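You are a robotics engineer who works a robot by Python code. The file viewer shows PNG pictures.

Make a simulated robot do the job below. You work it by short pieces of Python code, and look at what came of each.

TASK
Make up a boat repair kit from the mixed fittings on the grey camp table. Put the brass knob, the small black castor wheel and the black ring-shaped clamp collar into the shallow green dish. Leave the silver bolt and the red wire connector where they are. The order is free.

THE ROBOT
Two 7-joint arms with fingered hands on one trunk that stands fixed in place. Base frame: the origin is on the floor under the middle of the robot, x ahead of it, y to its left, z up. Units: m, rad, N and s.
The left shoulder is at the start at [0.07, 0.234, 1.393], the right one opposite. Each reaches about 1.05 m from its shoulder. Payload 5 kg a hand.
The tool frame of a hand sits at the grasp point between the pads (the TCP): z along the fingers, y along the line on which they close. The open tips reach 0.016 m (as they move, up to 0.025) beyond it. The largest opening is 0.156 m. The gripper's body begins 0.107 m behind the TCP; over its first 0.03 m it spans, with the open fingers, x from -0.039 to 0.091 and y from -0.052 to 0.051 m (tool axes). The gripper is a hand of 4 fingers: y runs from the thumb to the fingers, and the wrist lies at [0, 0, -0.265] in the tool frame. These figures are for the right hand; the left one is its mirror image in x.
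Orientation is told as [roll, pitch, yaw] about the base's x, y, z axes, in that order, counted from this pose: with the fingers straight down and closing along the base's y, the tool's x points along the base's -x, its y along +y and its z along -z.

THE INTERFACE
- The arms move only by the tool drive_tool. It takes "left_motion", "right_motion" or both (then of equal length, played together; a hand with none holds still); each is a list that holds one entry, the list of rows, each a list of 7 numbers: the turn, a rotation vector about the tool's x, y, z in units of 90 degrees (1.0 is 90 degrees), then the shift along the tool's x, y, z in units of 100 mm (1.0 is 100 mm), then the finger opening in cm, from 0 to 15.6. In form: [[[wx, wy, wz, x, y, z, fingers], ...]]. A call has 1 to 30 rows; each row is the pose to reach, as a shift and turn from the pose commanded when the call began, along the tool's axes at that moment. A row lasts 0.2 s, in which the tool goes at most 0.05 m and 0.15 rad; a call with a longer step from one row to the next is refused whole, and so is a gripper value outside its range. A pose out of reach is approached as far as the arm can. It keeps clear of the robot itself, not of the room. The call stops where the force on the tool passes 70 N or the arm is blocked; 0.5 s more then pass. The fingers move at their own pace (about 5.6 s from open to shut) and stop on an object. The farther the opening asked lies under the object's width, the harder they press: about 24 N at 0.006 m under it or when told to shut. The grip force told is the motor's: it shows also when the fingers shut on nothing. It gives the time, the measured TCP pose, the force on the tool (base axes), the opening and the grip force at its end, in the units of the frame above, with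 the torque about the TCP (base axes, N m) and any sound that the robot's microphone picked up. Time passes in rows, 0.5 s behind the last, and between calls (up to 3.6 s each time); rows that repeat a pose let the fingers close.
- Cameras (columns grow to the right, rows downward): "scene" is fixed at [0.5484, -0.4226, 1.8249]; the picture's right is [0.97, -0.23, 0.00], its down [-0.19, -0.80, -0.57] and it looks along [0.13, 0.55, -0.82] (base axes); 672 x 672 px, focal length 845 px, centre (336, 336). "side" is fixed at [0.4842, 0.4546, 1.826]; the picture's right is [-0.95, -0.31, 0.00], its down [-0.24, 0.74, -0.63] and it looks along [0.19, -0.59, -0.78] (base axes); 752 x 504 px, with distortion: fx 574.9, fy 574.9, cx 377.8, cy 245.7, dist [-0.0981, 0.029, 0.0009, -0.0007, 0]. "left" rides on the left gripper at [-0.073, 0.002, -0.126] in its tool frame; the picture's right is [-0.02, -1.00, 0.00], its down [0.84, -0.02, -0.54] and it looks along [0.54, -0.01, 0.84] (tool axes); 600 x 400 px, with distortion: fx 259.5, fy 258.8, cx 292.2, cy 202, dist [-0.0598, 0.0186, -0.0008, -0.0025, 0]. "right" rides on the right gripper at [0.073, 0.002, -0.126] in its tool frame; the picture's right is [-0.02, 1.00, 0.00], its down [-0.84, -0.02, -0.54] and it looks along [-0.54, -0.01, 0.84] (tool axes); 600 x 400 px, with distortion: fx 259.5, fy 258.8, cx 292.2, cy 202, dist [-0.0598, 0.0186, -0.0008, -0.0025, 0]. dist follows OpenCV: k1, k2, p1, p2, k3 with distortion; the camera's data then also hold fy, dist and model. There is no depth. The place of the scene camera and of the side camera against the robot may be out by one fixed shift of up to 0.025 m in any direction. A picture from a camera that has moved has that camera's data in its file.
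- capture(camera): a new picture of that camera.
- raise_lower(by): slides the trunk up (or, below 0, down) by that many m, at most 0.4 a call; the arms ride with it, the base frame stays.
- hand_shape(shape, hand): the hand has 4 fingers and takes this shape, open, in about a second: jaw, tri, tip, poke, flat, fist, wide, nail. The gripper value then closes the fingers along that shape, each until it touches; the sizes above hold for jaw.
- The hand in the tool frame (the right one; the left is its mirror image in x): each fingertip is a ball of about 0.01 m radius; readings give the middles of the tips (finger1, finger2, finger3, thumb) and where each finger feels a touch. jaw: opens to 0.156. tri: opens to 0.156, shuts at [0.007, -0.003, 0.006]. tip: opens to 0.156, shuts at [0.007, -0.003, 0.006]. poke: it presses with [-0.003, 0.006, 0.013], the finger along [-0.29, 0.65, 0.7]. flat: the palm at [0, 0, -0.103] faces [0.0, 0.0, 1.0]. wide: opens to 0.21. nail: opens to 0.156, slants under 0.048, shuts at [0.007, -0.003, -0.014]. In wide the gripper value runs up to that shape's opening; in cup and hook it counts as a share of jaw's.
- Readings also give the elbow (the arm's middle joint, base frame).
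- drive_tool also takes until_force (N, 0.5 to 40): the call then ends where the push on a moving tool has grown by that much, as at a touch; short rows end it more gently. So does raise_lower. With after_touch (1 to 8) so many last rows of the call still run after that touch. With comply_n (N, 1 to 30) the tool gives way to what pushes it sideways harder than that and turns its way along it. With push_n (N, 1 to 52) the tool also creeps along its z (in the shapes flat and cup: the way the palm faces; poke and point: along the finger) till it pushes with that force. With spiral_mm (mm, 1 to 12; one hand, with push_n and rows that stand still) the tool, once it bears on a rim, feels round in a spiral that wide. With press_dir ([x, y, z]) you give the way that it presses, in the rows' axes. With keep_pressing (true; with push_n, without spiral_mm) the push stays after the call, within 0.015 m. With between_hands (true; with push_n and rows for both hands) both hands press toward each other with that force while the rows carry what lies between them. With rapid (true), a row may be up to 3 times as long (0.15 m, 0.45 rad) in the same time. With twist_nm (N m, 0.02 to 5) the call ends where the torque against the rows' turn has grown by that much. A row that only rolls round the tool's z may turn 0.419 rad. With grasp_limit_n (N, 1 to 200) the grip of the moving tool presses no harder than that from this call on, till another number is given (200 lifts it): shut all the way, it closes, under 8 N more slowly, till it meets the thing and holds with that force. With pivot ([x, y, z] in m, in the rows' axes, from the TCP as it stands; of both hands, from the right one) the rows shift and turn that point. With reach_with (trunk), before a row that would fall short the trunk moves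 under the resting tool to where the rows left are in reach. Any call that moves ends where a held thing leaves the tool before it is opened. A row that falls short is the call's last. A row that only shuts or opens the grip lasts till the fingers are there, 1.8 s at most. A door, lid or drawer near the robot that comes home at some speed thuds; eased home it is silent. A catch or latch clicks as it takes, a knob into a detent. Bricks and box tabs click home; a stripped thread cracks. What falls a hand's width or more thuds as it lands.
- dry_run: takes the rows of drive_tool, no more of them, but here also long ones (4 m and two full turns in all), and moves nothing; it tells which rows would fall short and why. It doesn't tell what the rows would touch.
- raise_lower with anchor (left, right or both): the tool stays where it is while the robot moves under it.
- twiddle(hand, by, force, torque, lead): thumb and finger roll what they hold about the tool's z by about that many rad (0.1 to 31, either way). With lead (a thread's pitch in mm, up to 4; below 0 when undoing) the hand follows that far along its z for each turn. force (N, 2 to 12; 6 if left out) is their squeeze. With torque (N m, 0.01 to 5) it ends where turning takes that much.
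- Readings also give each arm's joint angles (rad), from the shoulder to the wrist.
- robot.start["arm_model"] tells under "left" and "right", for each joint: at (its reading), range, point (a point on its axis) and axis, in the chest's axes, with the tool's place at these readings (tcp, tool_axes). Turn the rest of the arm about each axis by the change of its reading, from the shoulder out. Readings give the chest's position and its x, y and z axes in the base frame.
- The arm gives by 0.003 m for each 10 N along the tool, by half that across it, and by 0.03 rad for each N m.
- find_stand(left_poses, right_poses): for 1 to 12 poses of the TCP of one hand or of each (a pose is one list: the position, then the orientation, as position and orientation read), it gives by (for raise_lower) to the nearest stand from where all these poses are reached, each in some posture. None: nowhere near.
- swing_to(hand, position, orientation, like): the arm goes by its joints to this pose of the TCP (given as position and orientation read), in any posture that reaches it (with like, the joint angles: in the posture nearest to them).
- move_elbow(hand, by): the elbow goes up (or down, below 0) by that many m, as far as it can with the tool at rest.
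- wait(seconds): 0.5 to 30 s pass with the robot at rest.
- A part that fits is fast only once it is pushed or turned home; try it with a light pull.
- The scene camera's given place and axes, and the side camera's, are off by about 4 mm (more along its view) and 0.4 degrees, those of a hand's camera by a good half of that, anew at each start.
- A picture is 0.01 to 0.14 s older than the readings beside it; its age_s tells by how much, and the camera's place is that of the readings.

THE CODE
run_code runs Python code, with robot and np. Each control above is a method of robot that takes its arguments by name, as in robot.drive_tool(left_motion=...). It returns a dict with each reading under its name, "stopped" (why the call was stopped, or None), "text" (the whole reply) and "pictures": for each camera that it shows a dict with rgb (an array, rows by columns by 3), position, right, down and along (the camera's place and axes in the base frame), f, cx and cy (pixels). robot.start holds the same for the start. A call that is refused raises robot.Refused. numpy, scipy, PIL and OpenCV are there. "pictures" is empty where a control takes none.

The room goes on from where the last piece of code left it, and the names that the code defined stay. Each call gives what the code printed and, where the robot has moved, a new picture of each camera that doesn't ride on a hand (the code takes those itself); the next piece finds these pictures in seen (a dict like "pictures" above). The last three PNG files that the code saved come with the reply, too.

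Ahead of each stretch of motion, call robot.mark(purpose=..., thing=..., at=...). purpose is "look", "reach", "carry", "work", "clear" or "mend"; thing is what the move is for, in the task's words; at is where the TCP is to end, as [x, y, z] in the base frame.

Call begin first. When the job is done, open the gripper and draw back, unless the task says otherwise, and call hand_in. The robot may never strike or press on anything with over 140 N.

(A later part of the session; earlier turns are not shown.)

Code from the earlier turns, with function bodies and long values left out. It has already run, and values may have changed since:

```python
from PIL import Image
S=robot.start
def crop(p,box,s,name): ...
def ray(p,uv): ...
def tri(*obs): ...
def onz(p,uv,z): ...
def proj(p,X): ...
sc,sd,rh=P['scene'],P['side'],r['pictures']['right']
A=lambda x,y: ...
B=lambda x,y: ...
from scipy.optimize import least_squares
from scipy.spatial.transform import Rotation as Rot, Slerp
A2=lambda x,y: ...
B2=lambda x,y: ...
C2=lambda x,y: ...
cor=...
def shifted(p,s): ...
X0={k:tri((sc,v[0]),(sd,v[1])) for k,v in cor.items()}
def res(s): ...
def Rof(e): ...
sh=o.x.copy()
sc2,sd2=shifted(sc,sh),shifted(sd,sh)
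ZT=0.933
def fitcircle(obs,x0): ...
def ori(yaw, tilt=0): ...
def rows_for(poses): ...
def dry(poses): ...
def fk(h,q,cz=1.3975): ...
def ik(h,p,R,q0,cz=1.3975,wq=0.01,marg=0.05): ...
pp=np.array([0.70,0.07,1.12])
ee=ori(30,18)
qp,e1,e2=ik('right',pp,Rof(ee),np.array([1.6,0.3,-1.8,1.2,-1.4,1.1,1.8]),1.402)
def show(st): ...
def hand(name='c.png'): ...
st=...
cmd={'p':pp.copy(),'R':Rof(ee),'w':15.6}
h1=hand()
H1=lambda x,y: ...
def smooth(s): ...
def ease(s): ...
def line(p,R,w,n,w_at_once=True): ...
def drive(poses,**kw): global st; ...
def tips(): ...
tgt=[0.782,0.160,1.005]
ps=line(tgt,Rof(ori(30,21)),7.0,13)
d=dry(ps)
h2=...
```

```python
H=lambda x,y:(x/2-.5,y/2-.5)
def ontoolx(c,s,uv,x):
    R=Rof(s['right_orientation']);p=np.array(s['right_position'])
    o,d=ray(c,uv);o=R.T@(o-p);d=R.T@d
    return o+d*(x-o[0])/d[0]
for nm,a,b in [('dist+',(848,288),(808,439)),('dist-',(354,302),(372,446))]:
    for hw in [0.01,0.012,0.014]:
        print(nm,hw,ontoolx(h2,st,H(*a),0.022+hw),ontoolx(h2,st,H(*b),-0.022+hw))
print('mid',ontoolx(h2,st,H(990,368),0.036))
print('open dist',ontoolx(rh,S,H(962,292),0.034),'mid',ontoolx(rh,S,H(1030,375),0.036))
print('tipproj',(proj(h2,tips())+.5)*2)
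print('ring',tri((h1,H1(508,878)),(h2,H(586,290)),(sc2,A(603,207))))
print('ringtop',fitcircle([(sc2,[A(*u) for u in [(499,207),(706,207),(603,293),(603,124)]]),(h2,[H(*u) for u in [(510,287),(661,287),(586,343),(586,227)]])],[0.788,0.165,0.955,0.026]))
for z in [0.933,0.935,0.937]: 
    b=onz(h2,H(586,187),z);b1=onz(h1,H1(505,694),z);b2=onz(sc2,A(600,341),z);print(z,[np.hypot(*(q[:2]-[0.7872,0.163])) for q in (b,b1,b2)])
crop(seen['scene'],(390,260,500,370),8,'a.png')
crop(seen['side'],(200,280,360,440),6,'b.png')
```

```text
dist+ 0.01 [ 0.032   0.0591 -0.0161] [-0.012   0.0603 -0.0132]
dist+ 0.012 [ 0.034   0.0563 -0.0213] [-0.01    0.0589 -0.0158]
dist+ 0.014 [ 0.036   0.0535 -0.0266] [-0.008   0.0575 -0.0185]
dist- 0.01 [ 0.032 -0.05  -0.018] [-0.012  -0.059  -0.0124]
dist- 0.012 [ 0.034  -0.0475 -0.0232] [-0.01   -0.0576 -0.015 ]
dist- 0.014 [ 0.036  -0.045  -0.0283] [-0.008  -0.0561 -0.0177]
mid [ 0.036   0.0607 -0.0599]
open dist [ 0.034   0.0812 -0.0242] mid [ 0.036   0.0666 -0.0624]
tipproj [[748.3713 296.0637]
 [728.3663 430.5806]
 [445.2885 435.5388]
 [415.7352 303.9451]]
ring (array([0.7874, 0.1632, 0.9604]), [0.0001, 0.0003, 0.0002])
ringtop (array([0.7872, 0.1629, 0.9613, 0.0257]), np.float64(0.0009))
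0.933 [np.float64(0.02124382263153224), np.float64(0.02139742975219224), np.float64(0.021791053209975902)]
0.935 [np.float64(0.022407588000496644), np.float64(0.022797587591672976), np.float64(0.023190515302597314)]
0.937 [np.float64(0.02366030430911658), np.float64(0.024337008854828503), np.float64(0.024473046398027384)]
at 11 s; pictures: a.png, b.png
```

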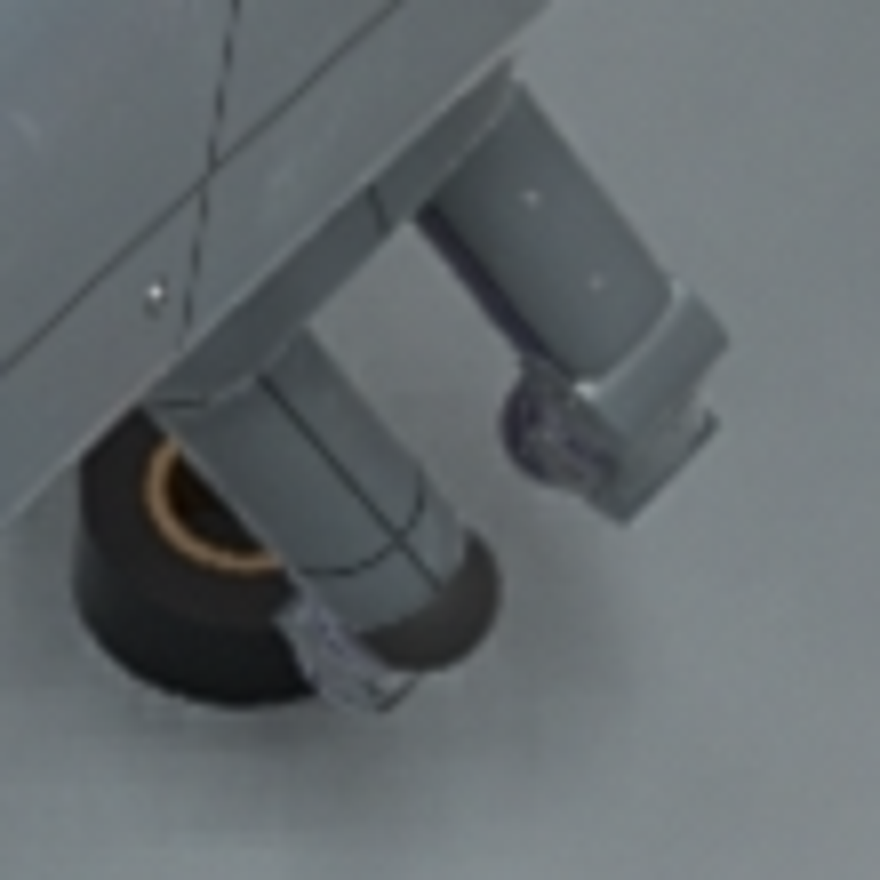

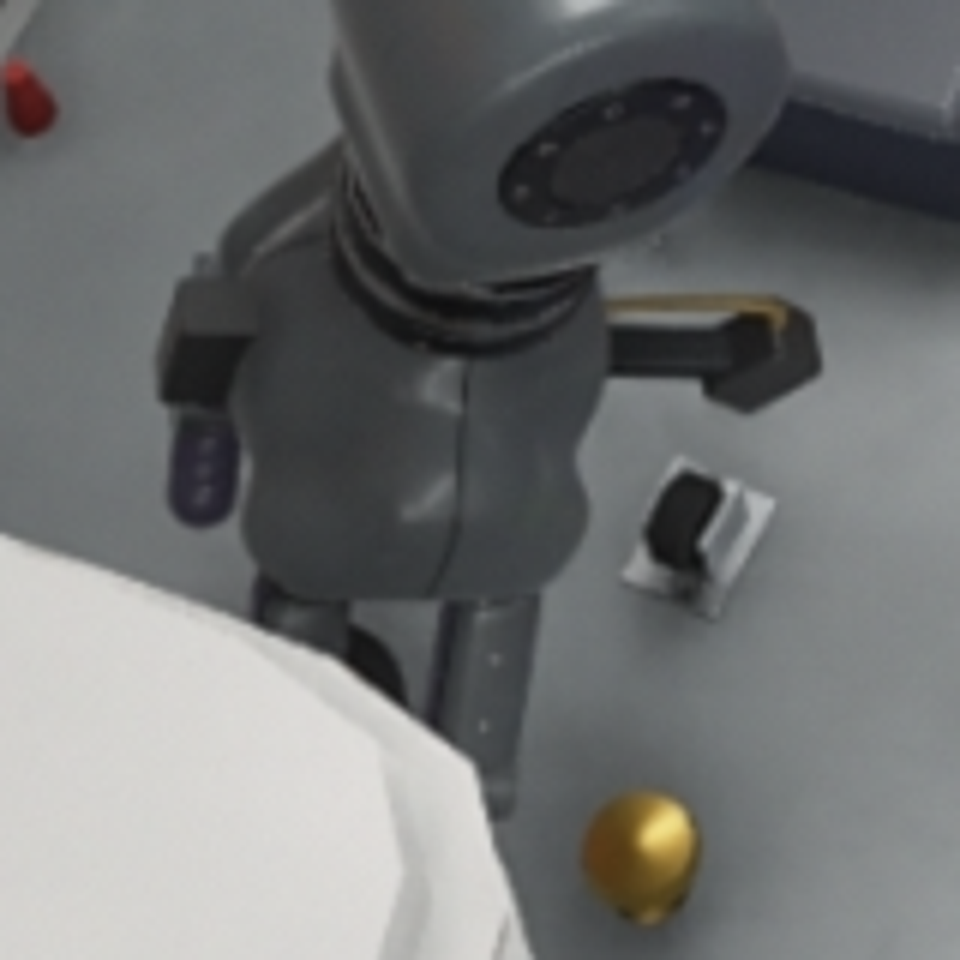

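```python
# small bundle adjustment
cams={'sc':sc,'sd':sd,'rh':rh,'h1':h1,'h2':h2}
obs={k:{'sc':v[0],'sd':v[1],'rh':v[2]} for k,v in cor.items()}
obs['c1']['h1']=H1(235,97);obs['c2']['h1']=H1(129,267);obs['c3']['h1']=H1(450,261)
obs['bolt']['h1']=H(398,197);obs['red']['h1']=H(359,385)
obs['ring']={'sc':A(603,207),'h1':H1(508,878),'h2':H(586,290)}
obs['knob']={'sc':A(211,250),'sd':B(522,783),'h1':H1(902,490)}
def adj(p,d):
    M=np.stack([p['right'],p['down'],p['along']],1);q=dict(p)
    q['position']=np.array(p['position'])+M@d[:3];M=M@Rot.from_rotvec(d[3:]).as_matrix()
    q['right'],q['down'],q['along']=M.T;return q
def BA():
    ks=list(obs)
    def cc(x):
        return {n:(shifted(adj(c,x[3:9]),x[:3]) if n=='sc' else shifted(adj(c,x[9:15]),x[:3]) if n=='sd' else adj(c,x[15:21])) for n,c in cams.items()}
    def f(x):
        C=cc(x);o=[]
        for i,k in enumerate(ks):
            for n,uv in obs[k].items(): o.append((proj(C[n],x[21+3*i:24+3*i])[0]-uv)/0.5)
        sg=np.array([.003,.003,.005,.005,.005,.005])
        return np.concatenate(o+[x[:3]/0.015,x[3:9]/sg,x[9:15]/sg,x[15:21]/(sg*.55)])
    x0=np.concatenate([sh,np.zeros(18)]+[tri(*[(cams[n],uv) for n,uv in obs[k].items()])[0] for k in ks])
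    s=least_squares(f,x0,loss='soft_l1')
    return s.x,cc(s.x),{k:s.x[21+3*i:24+3*i] for i,k in enumerate(ks)}
xb,C,PT=BA();print(xb[:21]);[print(k,v) for k,v in PT.items()]
print('ring base',fitcircle([(C['sc'],[A(*u) for u in [(600,341),(540,322),(665,318)]]),(C['h2'],[H(*u) for u in [(586,187),(540,201),(632,203)]]),(C['h1'],[H1(*u) for u in [(505,694),(420,722),(590,720)]])],[0.788,0.165,0.935,0.026]))
print('rim',fitcircle([(C['sc'],[A2(*u) for u in [(411,300),(600,122),(858,350),(660,546),(480,160),(780,205),(790,505),(500,480)]]),(C['sd'],[B2(*u) for u in [(187,295),(390,143),(579,280),(370,436),(500,395),(250,185)]]),(C['rh'],[C2(*u) for u in [(210,630),(370,521),(534,630),(370,741)]]),(C['h1'],[H(*u) for u in [(0,110),(75,187),(125,280),(60,336)]])],[0.8,-0.15,1.05,0.07]))
print('floor',fitcircle([(C['sc'],[A2(*u) for u in [(433,340),(590,208),(787,395),(700,245),(500,233),(750,493)]]),(C['sd'],[B2(*u) for u in [(236,360),(400,240),(546,335),(300,268),(500,273)]]),(C['rh'],[C2(*u) for u in [(250,595),(370,656),(495,595)]])],[0.8,-0.15,1.0,0.06]))
```

```text
[-0.0038  0.0125 -0.0071  0.0002  0.0005  0.0042 -0.0005  0.0033  0.0035  0.0003 -0.0004 -0.003   0.002   0.0011  0.0006  0.0007  0.0005 -0.0005 -0.0018
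  0.0004  0.0013]
d1 [ 0.6339 -0.0969  0.9604]
d2 [ 0.657 -0.097  0.977]
d3 [ 0.6562 -0.1726  0.9782]
d4 [ 0.6337 -0.1729  0.9617]
tare [ 0.6422 -0.2152  0.9736]
p1 [ 0.6785 -0.0374  1.0036]
p2 [ 0.8606 -0.0364  1.001 ]
red [0.9642 0.0092 0.944 ]
bolt [ 0.7867 -0.0003  0.9443]
c1 [0.6978 0.0611 0.9381]
c2 [0.7267 0.0576 0.9393]
c3 [0.7024 0.1003 0.9381]
ring [0.7898 0.1658 0.9582]
knob [0.6915 0.1748 0.9598]
ring base (array([0.7887, 0.1652, 0.9371, 0.0251]), np.float64(0.0012))
rim (array([ 0.7963, -0.1524,  1.0513,  0.07  ]), np.float64(0.003))
floor (array([ 0.7968, -0.1515,  1.0112,  0.0576]), np.float64(0.0015))
at 11 s; pictures: none, as the robot has not moved
```

```python
from scipy.optimize import minimize, differential_evolution
ZT=0.937;DC=np.array([0.7966,-0.152]);ZF=1.011
def fing(yt):
    # sphere samples in tool frame (mm), tip half gap yt
    dy=np.interp(yt,[10,44],[20,14]);dz=np.interp(yt,[10,44],[20,24]);ym=np.interp(yt,[10,44],[48,61])
    o=[]
    for x in(22,-22):
        for sg in(1,-1):
            for s in(0,.33,.66,1): o.append([x,sg*(yt+dy*s),6-dz*s,10+2.5*s])
            for s in(.25,.5): o.append([x,sg*(yt+dy+(ym-yt-dy)*s),6-dz-37*s,12])
    return np.array(o)
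def wall_clear(P,r):
    rho=np.hypot(P[:,0],P[:,1]);a=np.array([57.6,0]);b=np.array([68.5,40]);q=np.stack([rho,P[:,2]],1)
    t=np.clip((q-a)@(b-a)/((b-a)@(b-a)),0,1);d=np.linalg.norm(q-(a+t[:,None]*(b-a)),axis=1)
    out=(rho>57.6+10.9*P[:,2]/40)&(P[:,2]<40)
    return np.where(out,-d,d)-r
def cyl_clear(P,r,c,R,h):
    dr=np.hypot(P[:,0]-c[0],P[:,1]-c[1])-R;dz=P[:,2]-h
    return np.where((dr>0)&(dz>0),np.hypot(dr,dz),np.maximum(dr,dz))-r
def handpts(c,yaw,tilt,gx,h,yt):
    F=fing(yt);R=Rof(ori(yaw,tilt))
    return (F[:,:3]-[gx,0,6])@R.T+[c[0],c[1],h],F[:,3]
def box_d(p,c,yaw):
    a=np.radians(yaw);u=np.array([np.cos(a),np.sin(a)]);v=np.array([-u[1],u[0]]);d=np.abs([(p-c)@u,(p-c)@v])-[19.5,14.5]
    return np.linalg.norm(np.maximum(d,0))+min(d.max(),0)
def clear(x,order,det=False):
    cr,ck,cc=x[0:2],x[2:4],x[4:6]
    Hs={'r':handpts(cr,x[6],17,0,17.5,33),'k':handpts(ck,x[7],x[9],22,17,27),'c':handpts(cc,x[8],x[10],22,17,22)}
    O={'r':(cr,25.6,22),'k':(ck,15,24),'c':(cc,14,30)};out={}
    for i,n in enumerate(order):
        out[n+'wall']=wall_clear(*Hs[n]).min()
        for m in order[:i]: out[n+'hand-'+m]=cyl_clear(*Hs[n],*O[m]).min()
    out['rk']=np.linalg.norm(cr-ck)-40.6;out['rc']=box_d(cr,cc,x[8])-25.6;out['kc']=box_d(ck,cc,x[8])-15
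    out['cw']=57.6-np.linalg.norm(cc)-22;out['kw']=57.6-np.linalg.norm(ck)-12
    return out if det else min(out.values())
for order in ['rkc','rck','kcr','ckr','krc']:
    bnd=[(-40,40)]*6+[(0,0.1),(-60,150),(-60,150),(0,35),(0,35)]
    s=differential_evolution(lambda x:-clear(x,order),bnd,seed=1,maxiter=200,popsize=10,tol=1e-3,polish=False)
    print(order,round(-s.fun,1),s.x.round(0),{k:round(float(v),1) for k,v in clear(s.x,order,True).items()})
```

```text
rkc -1.0 [ 18.  -0. -16. -22. -25.  14.   0.  55. -30.  19.  22.] {'rwall': -1.0, 'kwall': -0.9, 'khand-r': -0.9, 'cwall': -0.8, 'chand-r': 1.1, 'chand-k': -0.8, 'rk': -0.9, 'rc': -1.0, 'kc': -1.0, 'cw': 6.8, 'kw': 18.7}
rck -1.9 [ 19.   0. -18. -12. -18.  27.   0.  34. -56.  28.  18.] {'rwall': -1.9, 'cwall': -1.9, 'chand-r': -1.4, 'kwall': -1.6, 'khand-r': 5.4, 'khand-c': -1.5, 'rk': -1.6, 'rc': -1.4, 'kc': 0.4, 'cw': 2.7, 'kw': 24.2}
kcr -0.6 [ 17.   0. -26.  22. -24. -20.   0. -39.  36.   1.  13.] {'kwall': -0.6, 'cwall': -0.6, 'chand-k': -0.5, 'rwall': -0.6, 'rhand-k': -0.2, 'rhand-c': -0.2, 'rk': 7.7, 'rc': -0.1, 'kc': 5.9, 'cw': 4.1, 'kw': 11.5}
ckr -1.2 [ 18.   0. -21. -17. -24.  13.   0.  52. -15.   0.   7.] {'cwall': 0.1, 'kwall': -1.2, 'khand-c': -1.2, 'rwall': -1.2, 'rhand-c': 4.8, 'rhand-k': -1.1, 'rk': 1.8, 'rc': -1.1, 'kc': -1.1, 'cw': 8.2, 'kw': 18.8}
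krc -0.8 [ 17.   0. -26.  22. -25. -18.   0. -41.  36.   0.  19.] {'kwall': -0.5, 'rwall': -0.8, 'rhand-k': -0.6, 'cwall': -0.8, 'chand-k': -0.7, 'chand-r': -0.8, 'rk': 7.5, 'rc': -0.8, 'kc': 3.5, 'cw': 5.2, 'kw': 11.8}
at 11 s; pictures: none, as the robot has not moved
```

```python
ring=np.array([0.7885,0.1643])
Rr=Rof(ori(30,17))
g=np.array([*ring,0.9475+0.022*np.sin(np.radians(17))])-Rr@[0,0,0.006]
ps=line(g,Rr,5.4,9)
d=dry(ps);print(g,d)
if 'short' not in d:
    robot.mark(purpose='reach',thing='black ring-shaped clamp collar',at=[float(a) for a in g])
    drive(ps,until_force=4)
    h3=hand()
```

```text
[0.787  0.1634 0.9597] every row is in reach
right fingertips at the last pose, as now bent (base frame): [[0.748, 0.192, 0.948], [0.785, 0.213, 0.96], [0.829, 0.136, 0.96], [0.793, 0.115, 0.948]]
stopped stopped in row 9 (right hand): the force on the tool changed by as much as was asked; the commanded pose now lies on the row's line, as far along as the tool got
time 14.0
left_position [0.4502, 0.2887, 1.3033]
right_position [0.7876, 0.1637, 0.965]
right_orientation [0.003, -0.299, 0.522]
right_ft_force [0.3, -0.1, -0.2]
right_ft_torque [0.01, 0.07, 0.0]
right_width 0.0538
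right_finger_force 0.2
right_shape tip
right_fingertips [[0.0217, 0.0366, 0.0062], [-0.0221, 0.0361, 0.0061], [-0.0221, -0.036, 0.0058], [0.0218, -0.0371, 0.0055]]
right_touch [[0.0281, 0.0359, 0.0185], None, None, None]
right_joint angles [1.37, -0.185, -1.792, 0.407, -1.504, 1.018, 1.66]
right_elbow [0.4004, -0.139, 1.3165]
right joints allow a turn about the tool's z of [1.222, -4.538]
trunk travel left (down, up) [-0.778, 0.162]
chest position [-0.0005, 0.0001, 1.3975]
stopped in row 9 (right hand) the force on the tool changed by as much as was asked; the commanded pose now lies on the row's line, as far along as the tool got
tips [[0.7529 0.186  0.9528]
 [0.7894 0.2064 0.9658]
 [0.8254 0.1439 0.9659]
 [0.7895 0.122  0.9532]]
at 14 s; pictures: scene, side, c.png
```

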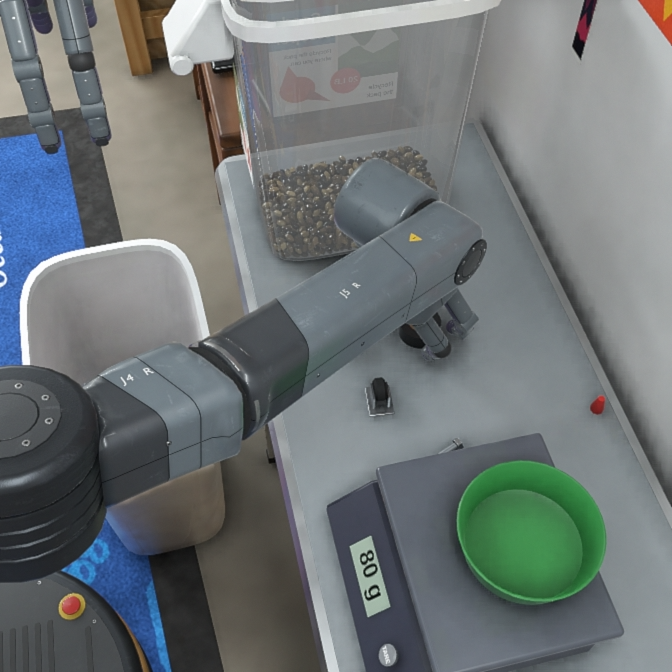

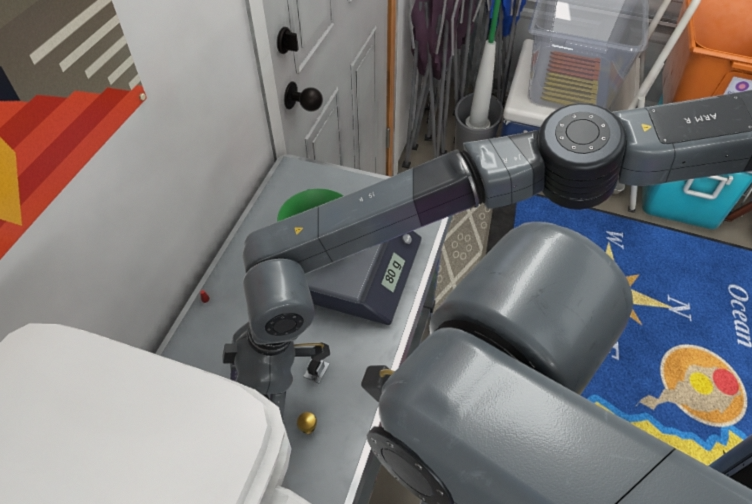

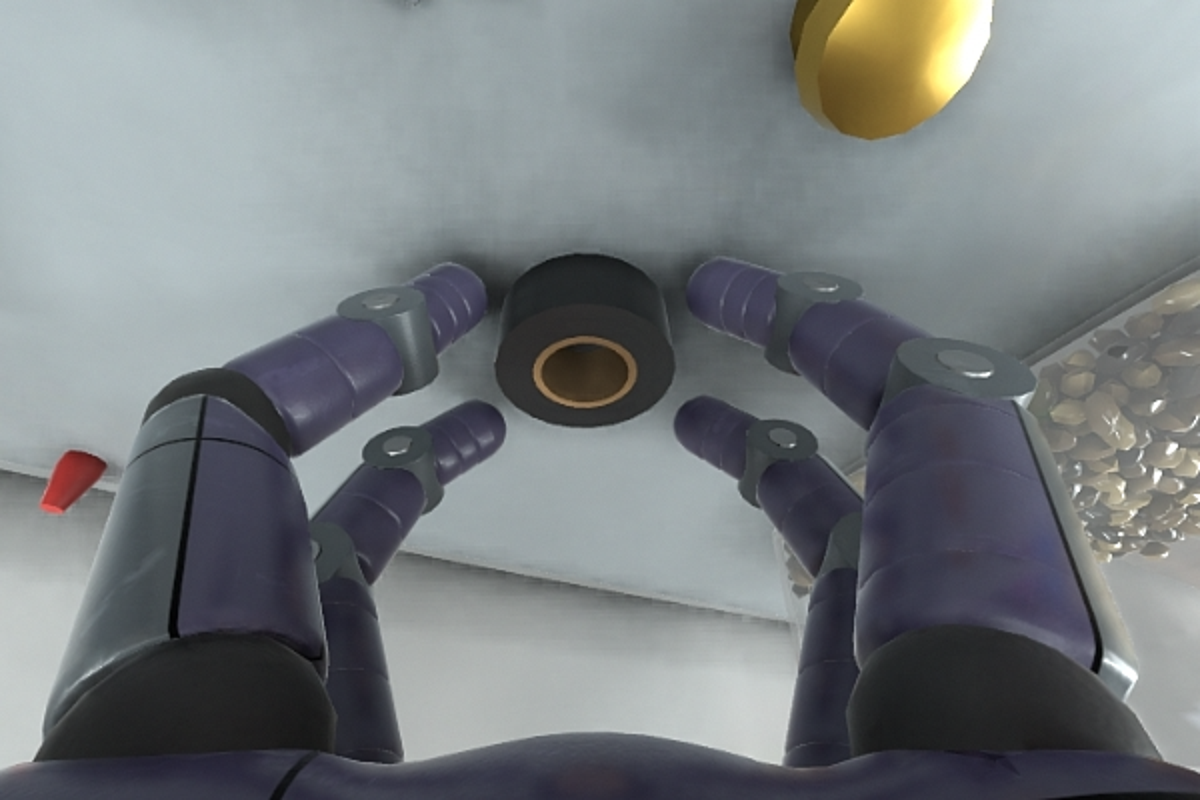

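```python
ZT=0.939
print(tri((h1,H1(508,878)),(h2,H(586,290)),(h3,H(585,372)),(sc2,A(603,207))), onz(h3,H(585,372),0.9607))
for t in [15,14,13,12]:
    R=Rof(ori(30,t));a=np.radians(t)
    z=ZT+0.0007+0.0281*np.sin(a)+0.0185*np.cos(a)
    g=np.array([0.7865,0.1628,0])-R@[0,0,0.006];g[2]=z
    print(t,g,dry(line(g,R,5.4,4)),ik('right',g,R,np.array(st['right_joint angles']),1.402,marg=0.01))
```

```text
(array([0.7873, 0.1631, 0.9607]), [0.0002, 0.0003, 0.0002, 0.0003]) [0.7876 0.1632 0.9607]
15 [0.7852 0.162  0.9648] every row is in reach
right fingertips at the last pose, as now bent (base frame): [[0.749, 0.184, 0.952], [0.786, 0.204, 0.964], [0.822, 0.142, 0.964], [0.786, 0.119, 0.953]] (array([ 1.3551, -0.2527, -1.781 ,  0.2796, -1.4852,  1.0659,  1.5926]), np.float64(3.967299717697721e-06), np.float64(1.095407787977771e-05))
14 [0.7852 0.1621 0.9644] every row is in reach
right fingertips at the last pose, as now bent (base frame): [[0.748, 0.183, 0.952], [0.786, 0.204, 0.963], [0.822, 0.142, 0.963], [0.786, 0.119, 0.953]] (array([ 1.3419, -0.3069, -1.7719,  0.1779, -1.4735,  1.0891,  1.5407]), np.float64(1.137735958197611e-05), np.float64(3.070135760747758e-05))
13 [0.7853 0.1621 0.964 ] every row is in reach
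right fingertips at the last pose, as now bent (base frame): [[0.748, 0.183, 0.952], [0.786, 0.204, 0.962], [0.822, 0.142, 0.963], [0.785, 0.119, 0.953]] (array([ 1.331 , -0.3798, -2.0014,  0.0449, -1.2176,  1.1053,  1.4728]), np.float64(0.0010382272755204592), np.float64(0.0027396098811070502))
12 [0.7854 0.1622 0.9636] every row is in reach
right fingertips at the last pose, as now bent (base frame): [[0.748, 0.183, 0.952], [0.786, 0.204, 0.962], [0.822, 0.142, 0.962], [0.785, 0.119, 0.953]] (array([ 1.3578, -0.3803, -2.5556,  0.0739, -0.6553,  1.0982,  1.4751]), np.float64(0.0033753472448624145), np.float64(0.008959136586787464))
at 14 s; pictures: scene, side
```

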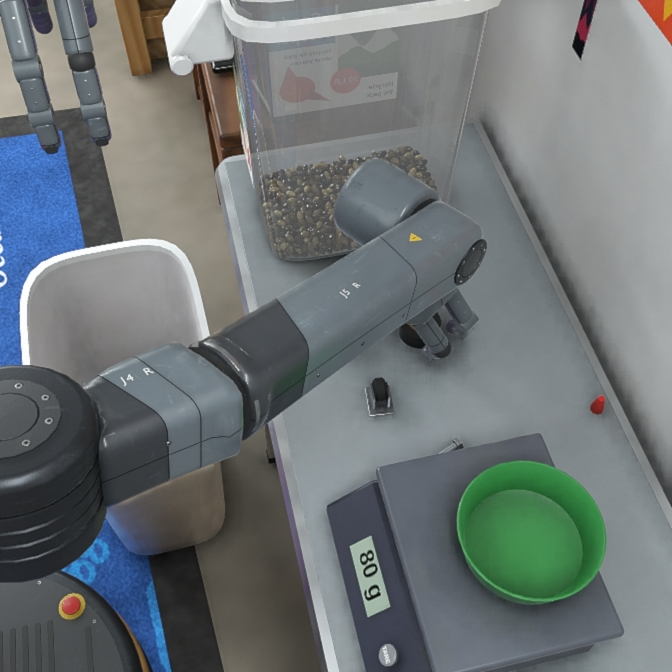

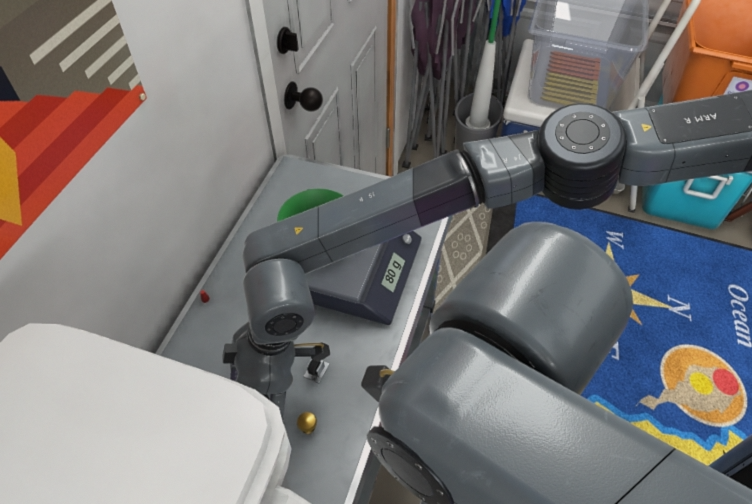

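```python
cmd.update(p=np.array([0.7864,0.163,0.965]),R=Rof(ori(30,17.4)))
def drive(poses,**kw):
    global st
    allp=[(cmd['p'].copy(),cmd['R'],cmd['w'])]+list(poses)
    st=robot.drive_tool(right_motion=[rows_for(poses)],**kw)
    if st['stopped'] is None:
        cmd.update(p=np.array(poses[-1][0],float),R=poses[-1][1],w=poses[-1][2])
    else:
        m=np.array(st['right_position']);best=None
        for a,b in zip(allp[:-1],allp[1:]):
            d=np.array(b[0])-a[0];t=np.clip((m-a[0])@d/max(d@d,1e-12),0,1);q=a[0]+t*d
            e=np.linalg.norm(q-m)
            if best is None or e<best[0]: best=(e,q,Slerp([0,1],Rot.from_matrix([a[1],b[1]]))(t).as_matrix(),b[2])
        cmd.update(p=best[1],R=best[2],w=best[3])
    show(st)
    print('cmd',cmd['p'],'tips',tips())
    return st
R=Rof(ori(30,14));g=np.array([0.7857,0.1623,0.9646])
ps=line(g,R,4.4,4,False)+[(g,R,3.6),(g,R,2.9),(g,R,2.9)]
robot.mark(purpose='reach',thing='black ring-shaped clamp collar',at=[float(a) for a in g])
drive(ps,grasp_limit_n=12)
h4=hand()
```

```text
stopped None
time 16.2
left_position [0.4502, 0.2891, 1.3033]
right_position [0.7853, 0.1618, 0.9637]
right_orientation [0.001, -0.245, 0.523]
right_ft_force [0.1, 0.0, -0.5]
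right_mean force [-0.07, 0.06, 0.27]
right_ft_torque [-0.02, 0.02, -0.01]
right_width 0.0354
right_finger_force 12.2
right_shape tip
right_fingertips [[0.022, 0.0231, 0.0059], [-0.0218, 0.0248, 0.0054], [-0.0221, -0.0238, 0.0051], [0.0232, -0.0237, 0.0046]]
right_touch [[0.0178, 0.0176, 0.0061], [-0.0159, 0.0201, 0.006], [-0.0183, -0.0192, 0.0069], [0.0172, -0.0209, 0.006]]
right_joint angles [1.344, -0.295, -1.773, 0.197, -1.473, 1.087, 1.548]
right_elbow [0.3881, -0.1019, 1.3125]
right joints allow a turn about the tool's z of [1.396, -4.538]
trunk travel left (down, up) [-0.778, 0.162]
chest position [-0.0005, 0.0005, 1.3975]
cmd [0.7857 0.1623 0.9646] tips [[0.7565 0.1719 0.9527]
 [0.7924 0.1945 0.9638]
 [0.8168 0.1525 0.9641]
 [0.7786 0.1306 0.9536]]
at 16 s; pictures: scene, side, c.png
```

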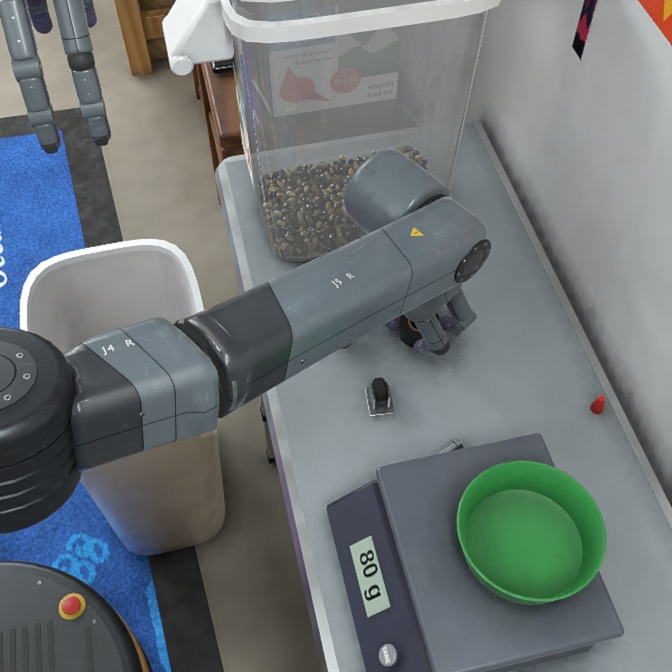

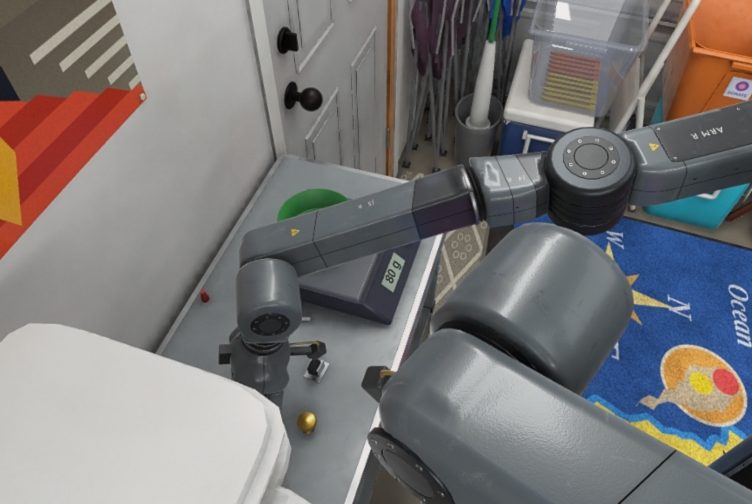

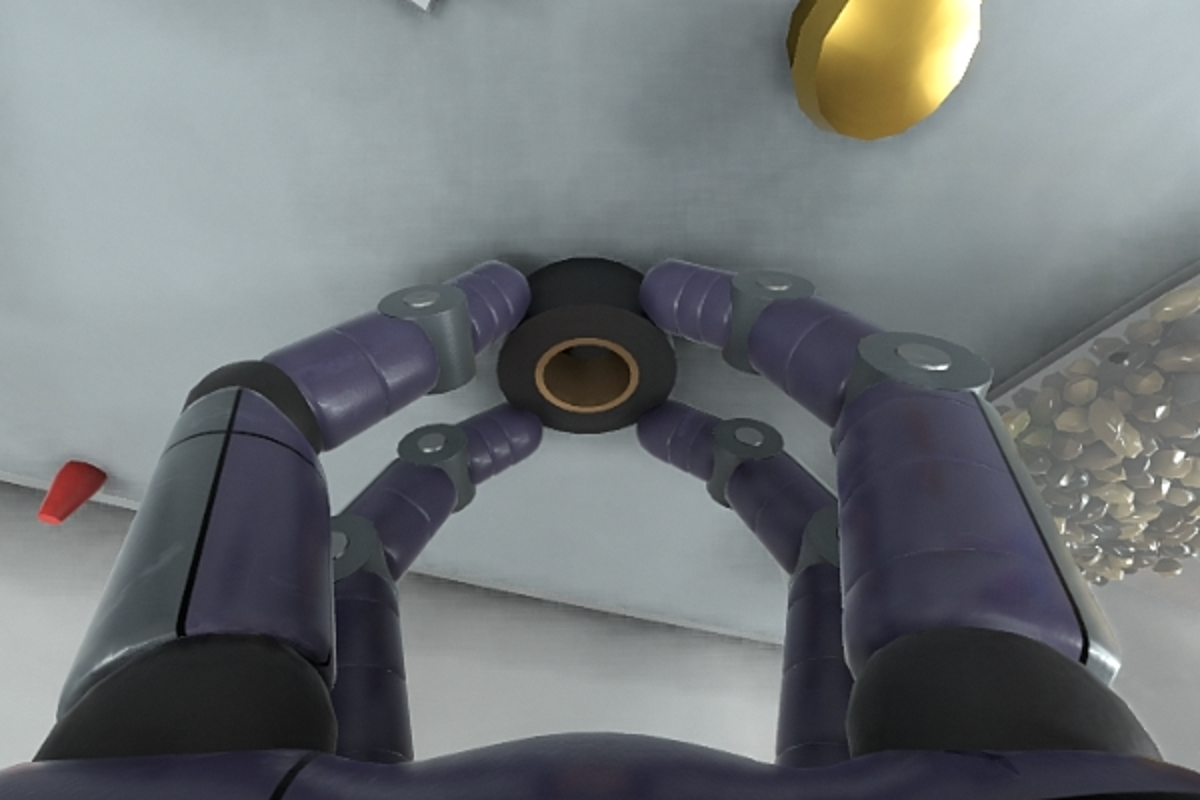

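```python
def bez(ctrl,R,w,n,w_at_once=True):
    Cc=np.array([cmd['p']]+[np.array(c,float) for c in ctrl])
    ts=np.linspace(0,1,200);pts=[]
    for t in ts:
        q=Cc.copy()
        while len(q)>1:q=q[:-1]*(1-t)+q[1:]*t
        pts.append(q[0])
    pts=np.array(pts);L=np.concatenate([[0],np.cumsum(np.linalg.norm(np.diff(pts,axis=0),axis=1))]);L/=L[-1]
    sl=Slerp([0,1],Rot.from_matrix([cmd['R'],R]));out=[]
    for s in np.arange(1,n+1)/n:
        e=min(ease(s),1.0)
        out.append((np.array([np.interp(e,L,pts[:,i]) for i in range(3)]),sl(e).as_matrix(),w if w_at_once else cmd['w']+(w-cmd['w'])*s))
    return out
u=np.array([np.cos(np.radians(30)),np.sin(np.radians(30))])
over=np.array([*(DC+u*0.016),1.09])
robot.mark(purpose='carry',thing='black ring-shaped clamp collar',at=[float(a) for a in over])
drive(line([0.782,0.157,1.0],Rof(ori(30,14)),2.9,4))
h5=hand('b.png')
if st['stopped'] is None and all(t is not None for t in st['right_touch']):
    ps=bez([[0.775,0.14,1.10],[0.79,0.0,1.13],over],Rof(ori(30,14)),2.9,14)
    d=dry(ps);print(d,[p[0].round(3) for p in ps])
    if 'short' not in d:
        drive(ps);h6=hand()
```

```text
stopped None
time 17.5
left_position [0.4502, 0.2889, 1.3033]
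right_position [0.7826, 0.1562, 0.9993]
right_orientation [0.001, -0.247, 0.523]
right_ft_force [0.1, 0.2, 0.6]
right_ft_torque [-0.01, 0.06, 0.01]
right_width 0.0352
right_finger_force 12.1
right_shape tip
right_fingertips [[0.022, 0.0231, 0.0059], [-0.0218, 0.0248, 0.0054], [-0.0221, -0.0238, 0.0051], [0.0232, -0.0237, 0.0046]]
right_touch [[0.0176, 0.0174, 0.0058], [-0.0166, 0.02, 0.0063], [-0.018, -0.0193, 0.0066], [0.017, -0.0197, 0.0056]]
right_joint angles [1.422, -0.18, -1.777, 0.417, -1.487, 1.121, 1.655]
right_elbow [0.4058, -0.1394, 1.3353]
right joints allow a turn about the tool's z of [1.222, -4.538]
trunk travel left (down, up) [-0.778, 0.162]
chest position [-0.0005, 0.0002, 1.3975]
cmd [0.782 0.157 1.   ] tips [[0.7538 0.1663 0.9882]
 [0.7897 0.1889 0.9994]
 [0.8141 0.1469 0.9997]
 [0.7759 0.125  0.9891]]
every row is in reach
right fingertips at the last pose, as now bent (base frame): [[0.782, -0.134, 1.079], [0.818, -0.112, 1.09], [0.842, -0.153, 1.09], [0.805, -0.175, 1.079]] [array([0.781, 0.153, 1.015]), array([0.78 , 0.146, 1.033]), array([0.78 , 0.132, 1.052]), array([0.781, 0.113, 1.07 ]), array([0.783, 0.088, 1.085]), array([0.785, 0.059, 1.096]), array([0.789, 0.029, 1.103]), array([ 0.792, -0.002,  1.106]), array([ 0.796, -0.032,  1.107]), array([ 0.799, -0.061,  1.105]), array([ 0.803, -0.087,  1.102]), array([ 0.806, -0.11 ,  1.098]), array([ 0.808, -0.129,  1.094]), array([ 0.81 , -0.144,  1.09 ])]
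stopped None
time 20.8
left_position [0.4502, 0.2891, 1.3033]
right_position [0.8131, -0.1442, 1.0903]
right_orientation [0.001, -0.245, 0.523]
right_ft_force [-0.8, 0.3, -0.7]
right_ft_torque [0.01, -0.01, 0.01]
right_width 0.0352
right_finger_force 11.6
right_shape tip
right_fingertips [[0.022, 0.0231, 0.0059], [-0.0218, 0.0248, 0.0054], [-0.0221, -0.0238, 0.0051], [0.0214, -0.0243, 0.0047]]
right_touch [[0.0176, 0.0177, 0.0054], [-0.0172, 0.0198, 0.0081], [-0.0185, -0.0193, 0.0068], [0.0161, -0.0205, 0.0064]]
right_joint angles [1.569, 0.534, -1.714, 0.969, -1.463, 1.208, 1.47]
right_elbow [0.3881, -0.3834, 1.3879]
right joints allow a turn about the tool's z of [1.571, -4.363]
trunk travel left (down, up) [-0.778, 0.162]
chest position [-0.0005, 0.0004, 1.3975]
cmd [ 0.8105 -0.144   1.09  ] tips [[ 0.7843 -0.1341  1.0793]
 [ 0.8202 -0.1115  1.0904]
 [ 0.8446 -0.1535  1.0907]
 [ 0.8082 -0.175   1.0805]]
at 21 s; pictures: scene, side, b.png, c.png
```

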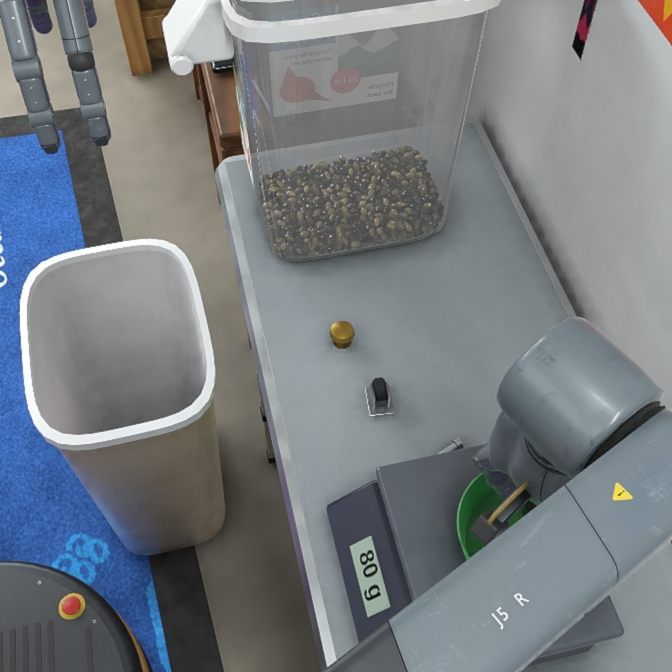

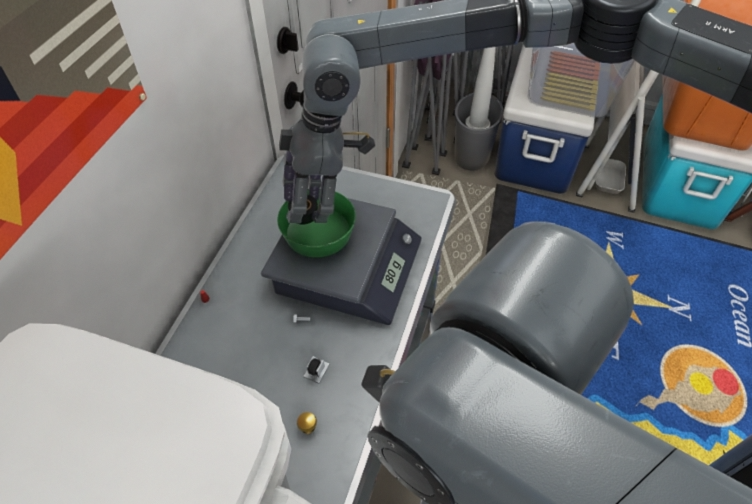

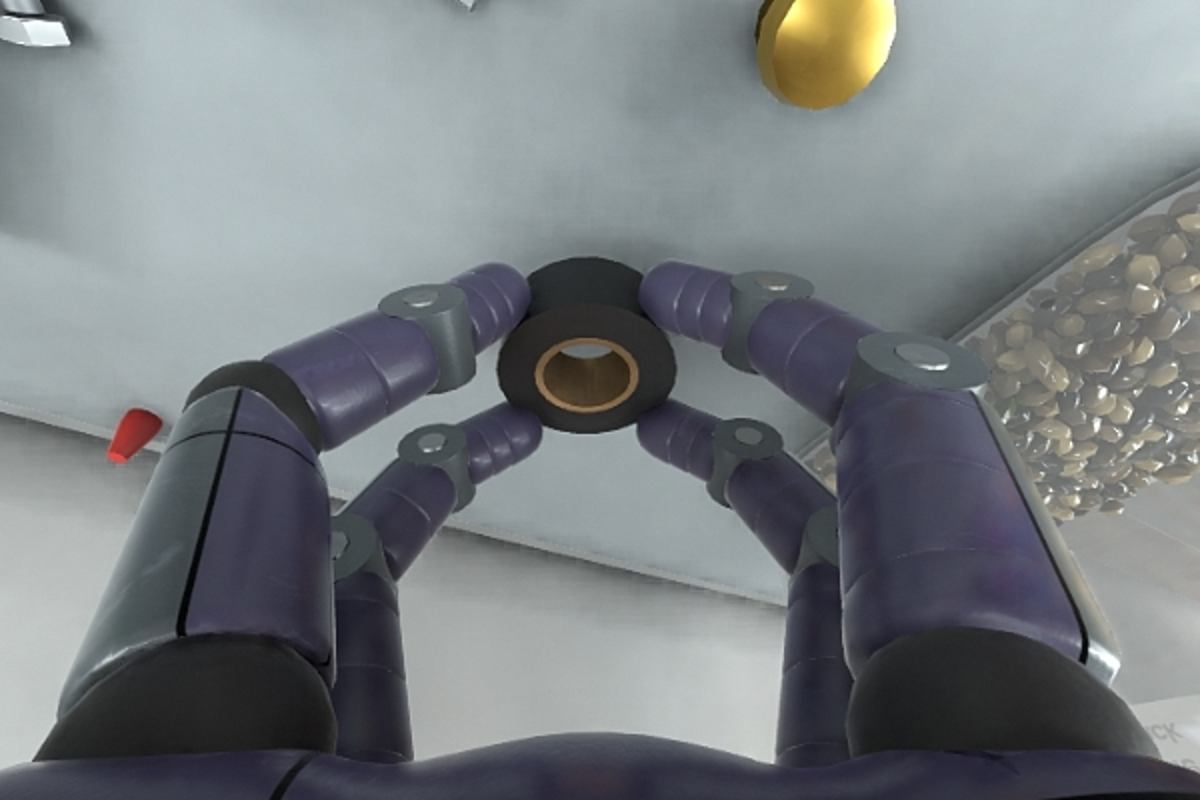

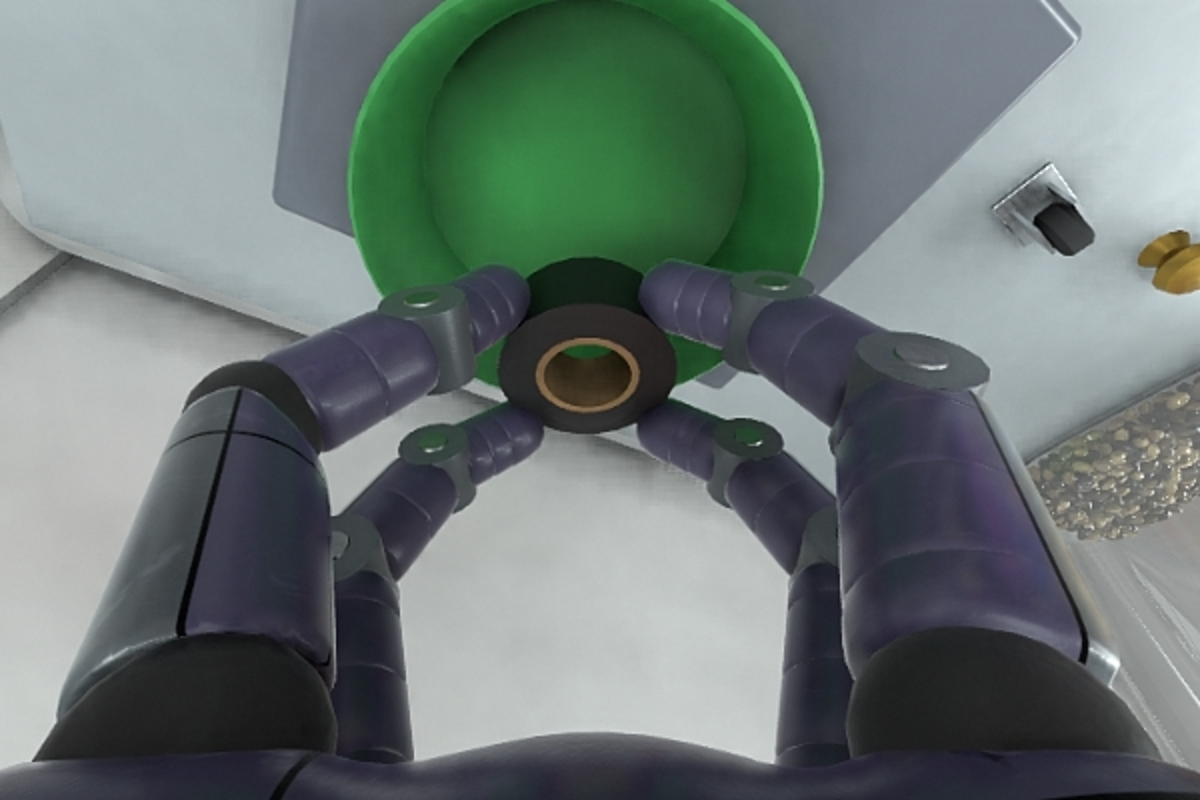

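```python
rim6=[H(*q) for q in [(349,180),(824,180),(445,0),(727,0),(378,75),(797,80),(365,265),(807,265),(485,381),(700,374)]]
fl6=[H(*q) for q in [(425,150),(747,155),(470,47),(700,47),(455,245),(720,245)]]
rimS=[A2(*u) for u in [(411,300),(600,122),(858,350),(660,546),(480,160),(780,205),(790,505),(500,480)]]
rimD=[B2(*u) for u in [(187,295),(390,143),(579,280),(370,436),(500,395),(250,185)]]
flS=[A2(*u) for u in [(433,340),(590,208),(787,395),(700,245),(500,233),(750,493)]]
flD=[B2(*u) for u in [(236,360),(400,240),(546,335),(300,268),(500,273)]]
cams['h6']=h6;cams['h3']=h3
obs['ring']['h3']=H(585,372)
obs['c1']['h6']=H(1051,163);obs['c2']['h6']=H(992,209);obs['p1']['h6']=H(1080,35)
xb,C,PT=BA();print(xb[:21]);[print(k,v) for k,v in PT.items()]
print('rim',fitcircle([(C['sc'],rimS),(C['sd'],rimD),(C['h6'],rim6),(C['h1'],[H(*u) for u in [(0,110),(75,187),(125,280),(60,336)]])],[0.8,-0.15,1.05,0.07]))
print('floor',fitcircle([(C['sc'],flS),(C['sd'],flD),(C['h6'],fl6)],[0.8,-0.15,1.01,0.06]))
print('rim hand only',fitcircle([(h6,rim6),(rh,[C2(*u) for u in [(210,630),(370,521),(534,630),(370,741)]]),(h1,[H(*u) for u in [(0,110),(75,187),(125,280),(60,336)]])],[0.8,-0.15,1.05,0.07]))
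for nm,a,b in [('dist+',(772,281),(748,435)),('dist-',(420,299),(434,441))]:
    print(nm,ontoolx(h6,st,H(*a),0.033),ontoolx(h6,st,H(*b),-0.011))
print(ontoolx(h6,st,H(814,286),0.033),ontoolx(h6,st,H(783,440),-0.011))
crop(h6,(480,70,600,160),9,'a.png')
```

```text
[-0.004   0.0138 -0.0078  0.0001  0.0003  0.0055 -0.0002  0.0037  0.0012  0.0004 -0.0006 -0.0024  0.0029  0.0004 -0.0007  0.0018  0.0005  0.0001 -0.0037
  0.001  -0.0018]
d1 [ 0.6344 -0.0956  0.9615]
d2 [ 0.6574 -0.0956  0.9781]
d3 [ 0.6568 -0.171   0.9795]
d4 [ 0.6343 -0.1714  0.963 ]
tare [ 0.6428 -0.2135  0.975 ]
p1 [ 0.6787 -0.0362  1.0045]
p2 [ 0.8604 -0.0347  1.0022]
red [0.9637 0.011  0.9454]
bolt [0.7867 0.0012 0.9454]
c1 [0.6979 0.0622 0.9396]
c2 [0.7271 0.059  0.94  ]
c3 [0.7025 0.1012 0.939 ]
ring [0.7894 0.1667 0.9591]
knob [0.6914 0.1756 0.9605]
rim (array([ 0.7965, -0.1503,  1.0524,  0.0697]), np.float64(0.0032))
floor (array([ 0.7968, -0.1498,  1.0121,  0.0571]), np.float64(0.0013))
rim hand only (array([ 0.7959, -0.1527,  1.0508,  0.0697]), np.float64(0.0029))
dist+ [ 0.033   0.0418 -0.0162] [-0.011   0.0436 -0.0137]
dist- [ 0.033  -0.034  -0.0228] [-0.011  -0.0413 -0.0137]
[ 0.033   0.05   -0.0196] [-0.011   0.0524 -0.0162]
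at 21 s; pictures: a.png
```

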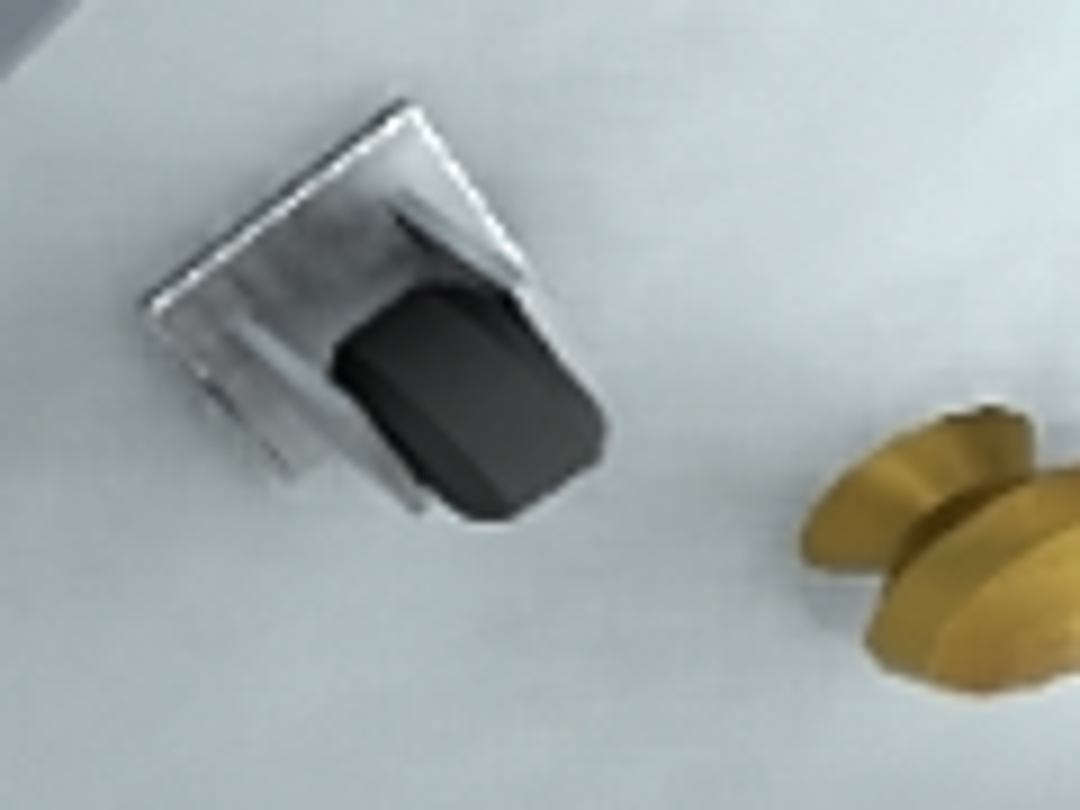

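```python
DC=np.array([0.7963,-0.1513]);ZF=1.012
def fing(yt):
    dy=np.interp(yt,[10,24,44],[20,18,14]);dz=np.interp(yt,[10,44],[19,22]);ym=np.interp(yt,[10,44],[48,61])
    o=[]
    for x in(22,-22):
        for sg in(1,-1):
            for s in(0,.33,.66,1): o.append([x,sg*(yt+dy*s),6-dz*s,10+1.5*s])
            for s in(.25,.5): o.append([x,sg*(yt+dy+(ym-yt-dy)*s),6-dz-37*s,11.5])
    return np.array(o)
for t in [14,18,22,26]:
    print(t,[(uu,round(float(wall_clear(*handpts([uu,0],0,t,0,14+22*np.sin(np.radians(t)),27)).min()),1)) for uu in [18,21,24,27,30]])
```

```text
14 [(18, 1.6), (21, -0.1), (24, -1.9), (27, -3.6), (30, -5.3)]
18 [(18, 3.7), (21, 2.1), (24, 0.5), (27, -1.1), (30, -3.2)]
22 [(18, 5.8), (21, 4.4), (24, 2.8), (27, 0.7), (30, -1.6)]
26 [(18, 6.5), (21, 6.5), (24, 4.5), (27, 2.2), (30, -0.3)]
at 21 s; pictures: none, as the robot has not moved
```

```python
cmd['p']=np.array(st['right_position'])
R=Rof(ori(30,22));g=np.array([*(DC+u*0.0235),0])-R@[0,0,0.006];g[2]=ZF+0.026
robot.mark(purpose='carry',thing='black ring-shaped clamp collar',at=[float(a) for a in g])
ps=line(g+[0,0,0.008],R,2.9,8)+[(g+[0,0,z],R,2.9) for z in (0.006,0.004,0.002,0.0,-0.001)]
drive(ps,until_force=2.5)
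h7=hand()
```

```text
stopped stopped in row 13 (right hand): the force on the tool changed by as much as was asked; the commanded pose now lies on the row's line, as far along as the tool got
time 24.2
left_position [0.4503, 0.2889, 1.3033]
right_position [0.8129, -0.1407, 1.0385]
right_orientation [0.002, -0.385, 0.524]
right_ft_force [-0.1, 0.3, -0.1]
right_ft_torque [0.02, 0.0, 0.02]
right_width 0.0352
right_finger_force 10.3
right_shape tip
right_fingertips [[0.022, 0.0231, 0.0059], [-0.0218, 0.0248, 0.0054], [-0.0221, -0.0238, 0.0051], [0.0217, -0.0255, 0.0048]]
right_touch [[0.018, 0.0178, 0.0066], [-0.0174, 0.0198, 0.0074], [-0.0177, -0.0196, 0.0074], [0.0167, -0.0193, 0.0064]]
right_joint angles [1.497, 0.614, -1.737, 1.087, -1.503, 0.977, 1.51]
right_elbow [0.3745, -0.4066, 1.3655]
right joints allow a turn about the tool's z of [1.396, -4.363]
trunk travel left (down, up) [-0.78, 0.16]
chest position [-0.0003, 0.0003, 1.3994]
stopped in row 13 (right hand) the force on the tool changed by as much as was asked; the commanded pose now lies on the row's line, as far along as the tool got
cmd [ 0.8147 -0.1407  1.0385] tips [[ 0.7856 -0.1298  1.0248]
 [ 0.8197 -0.1081  1.0417]
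 [ 0.8442 -0.1501  1.042 ]
 [ 0.8098 -0.1719  1.0259]]
at 24 s; pictures: scene, side, c.png
```

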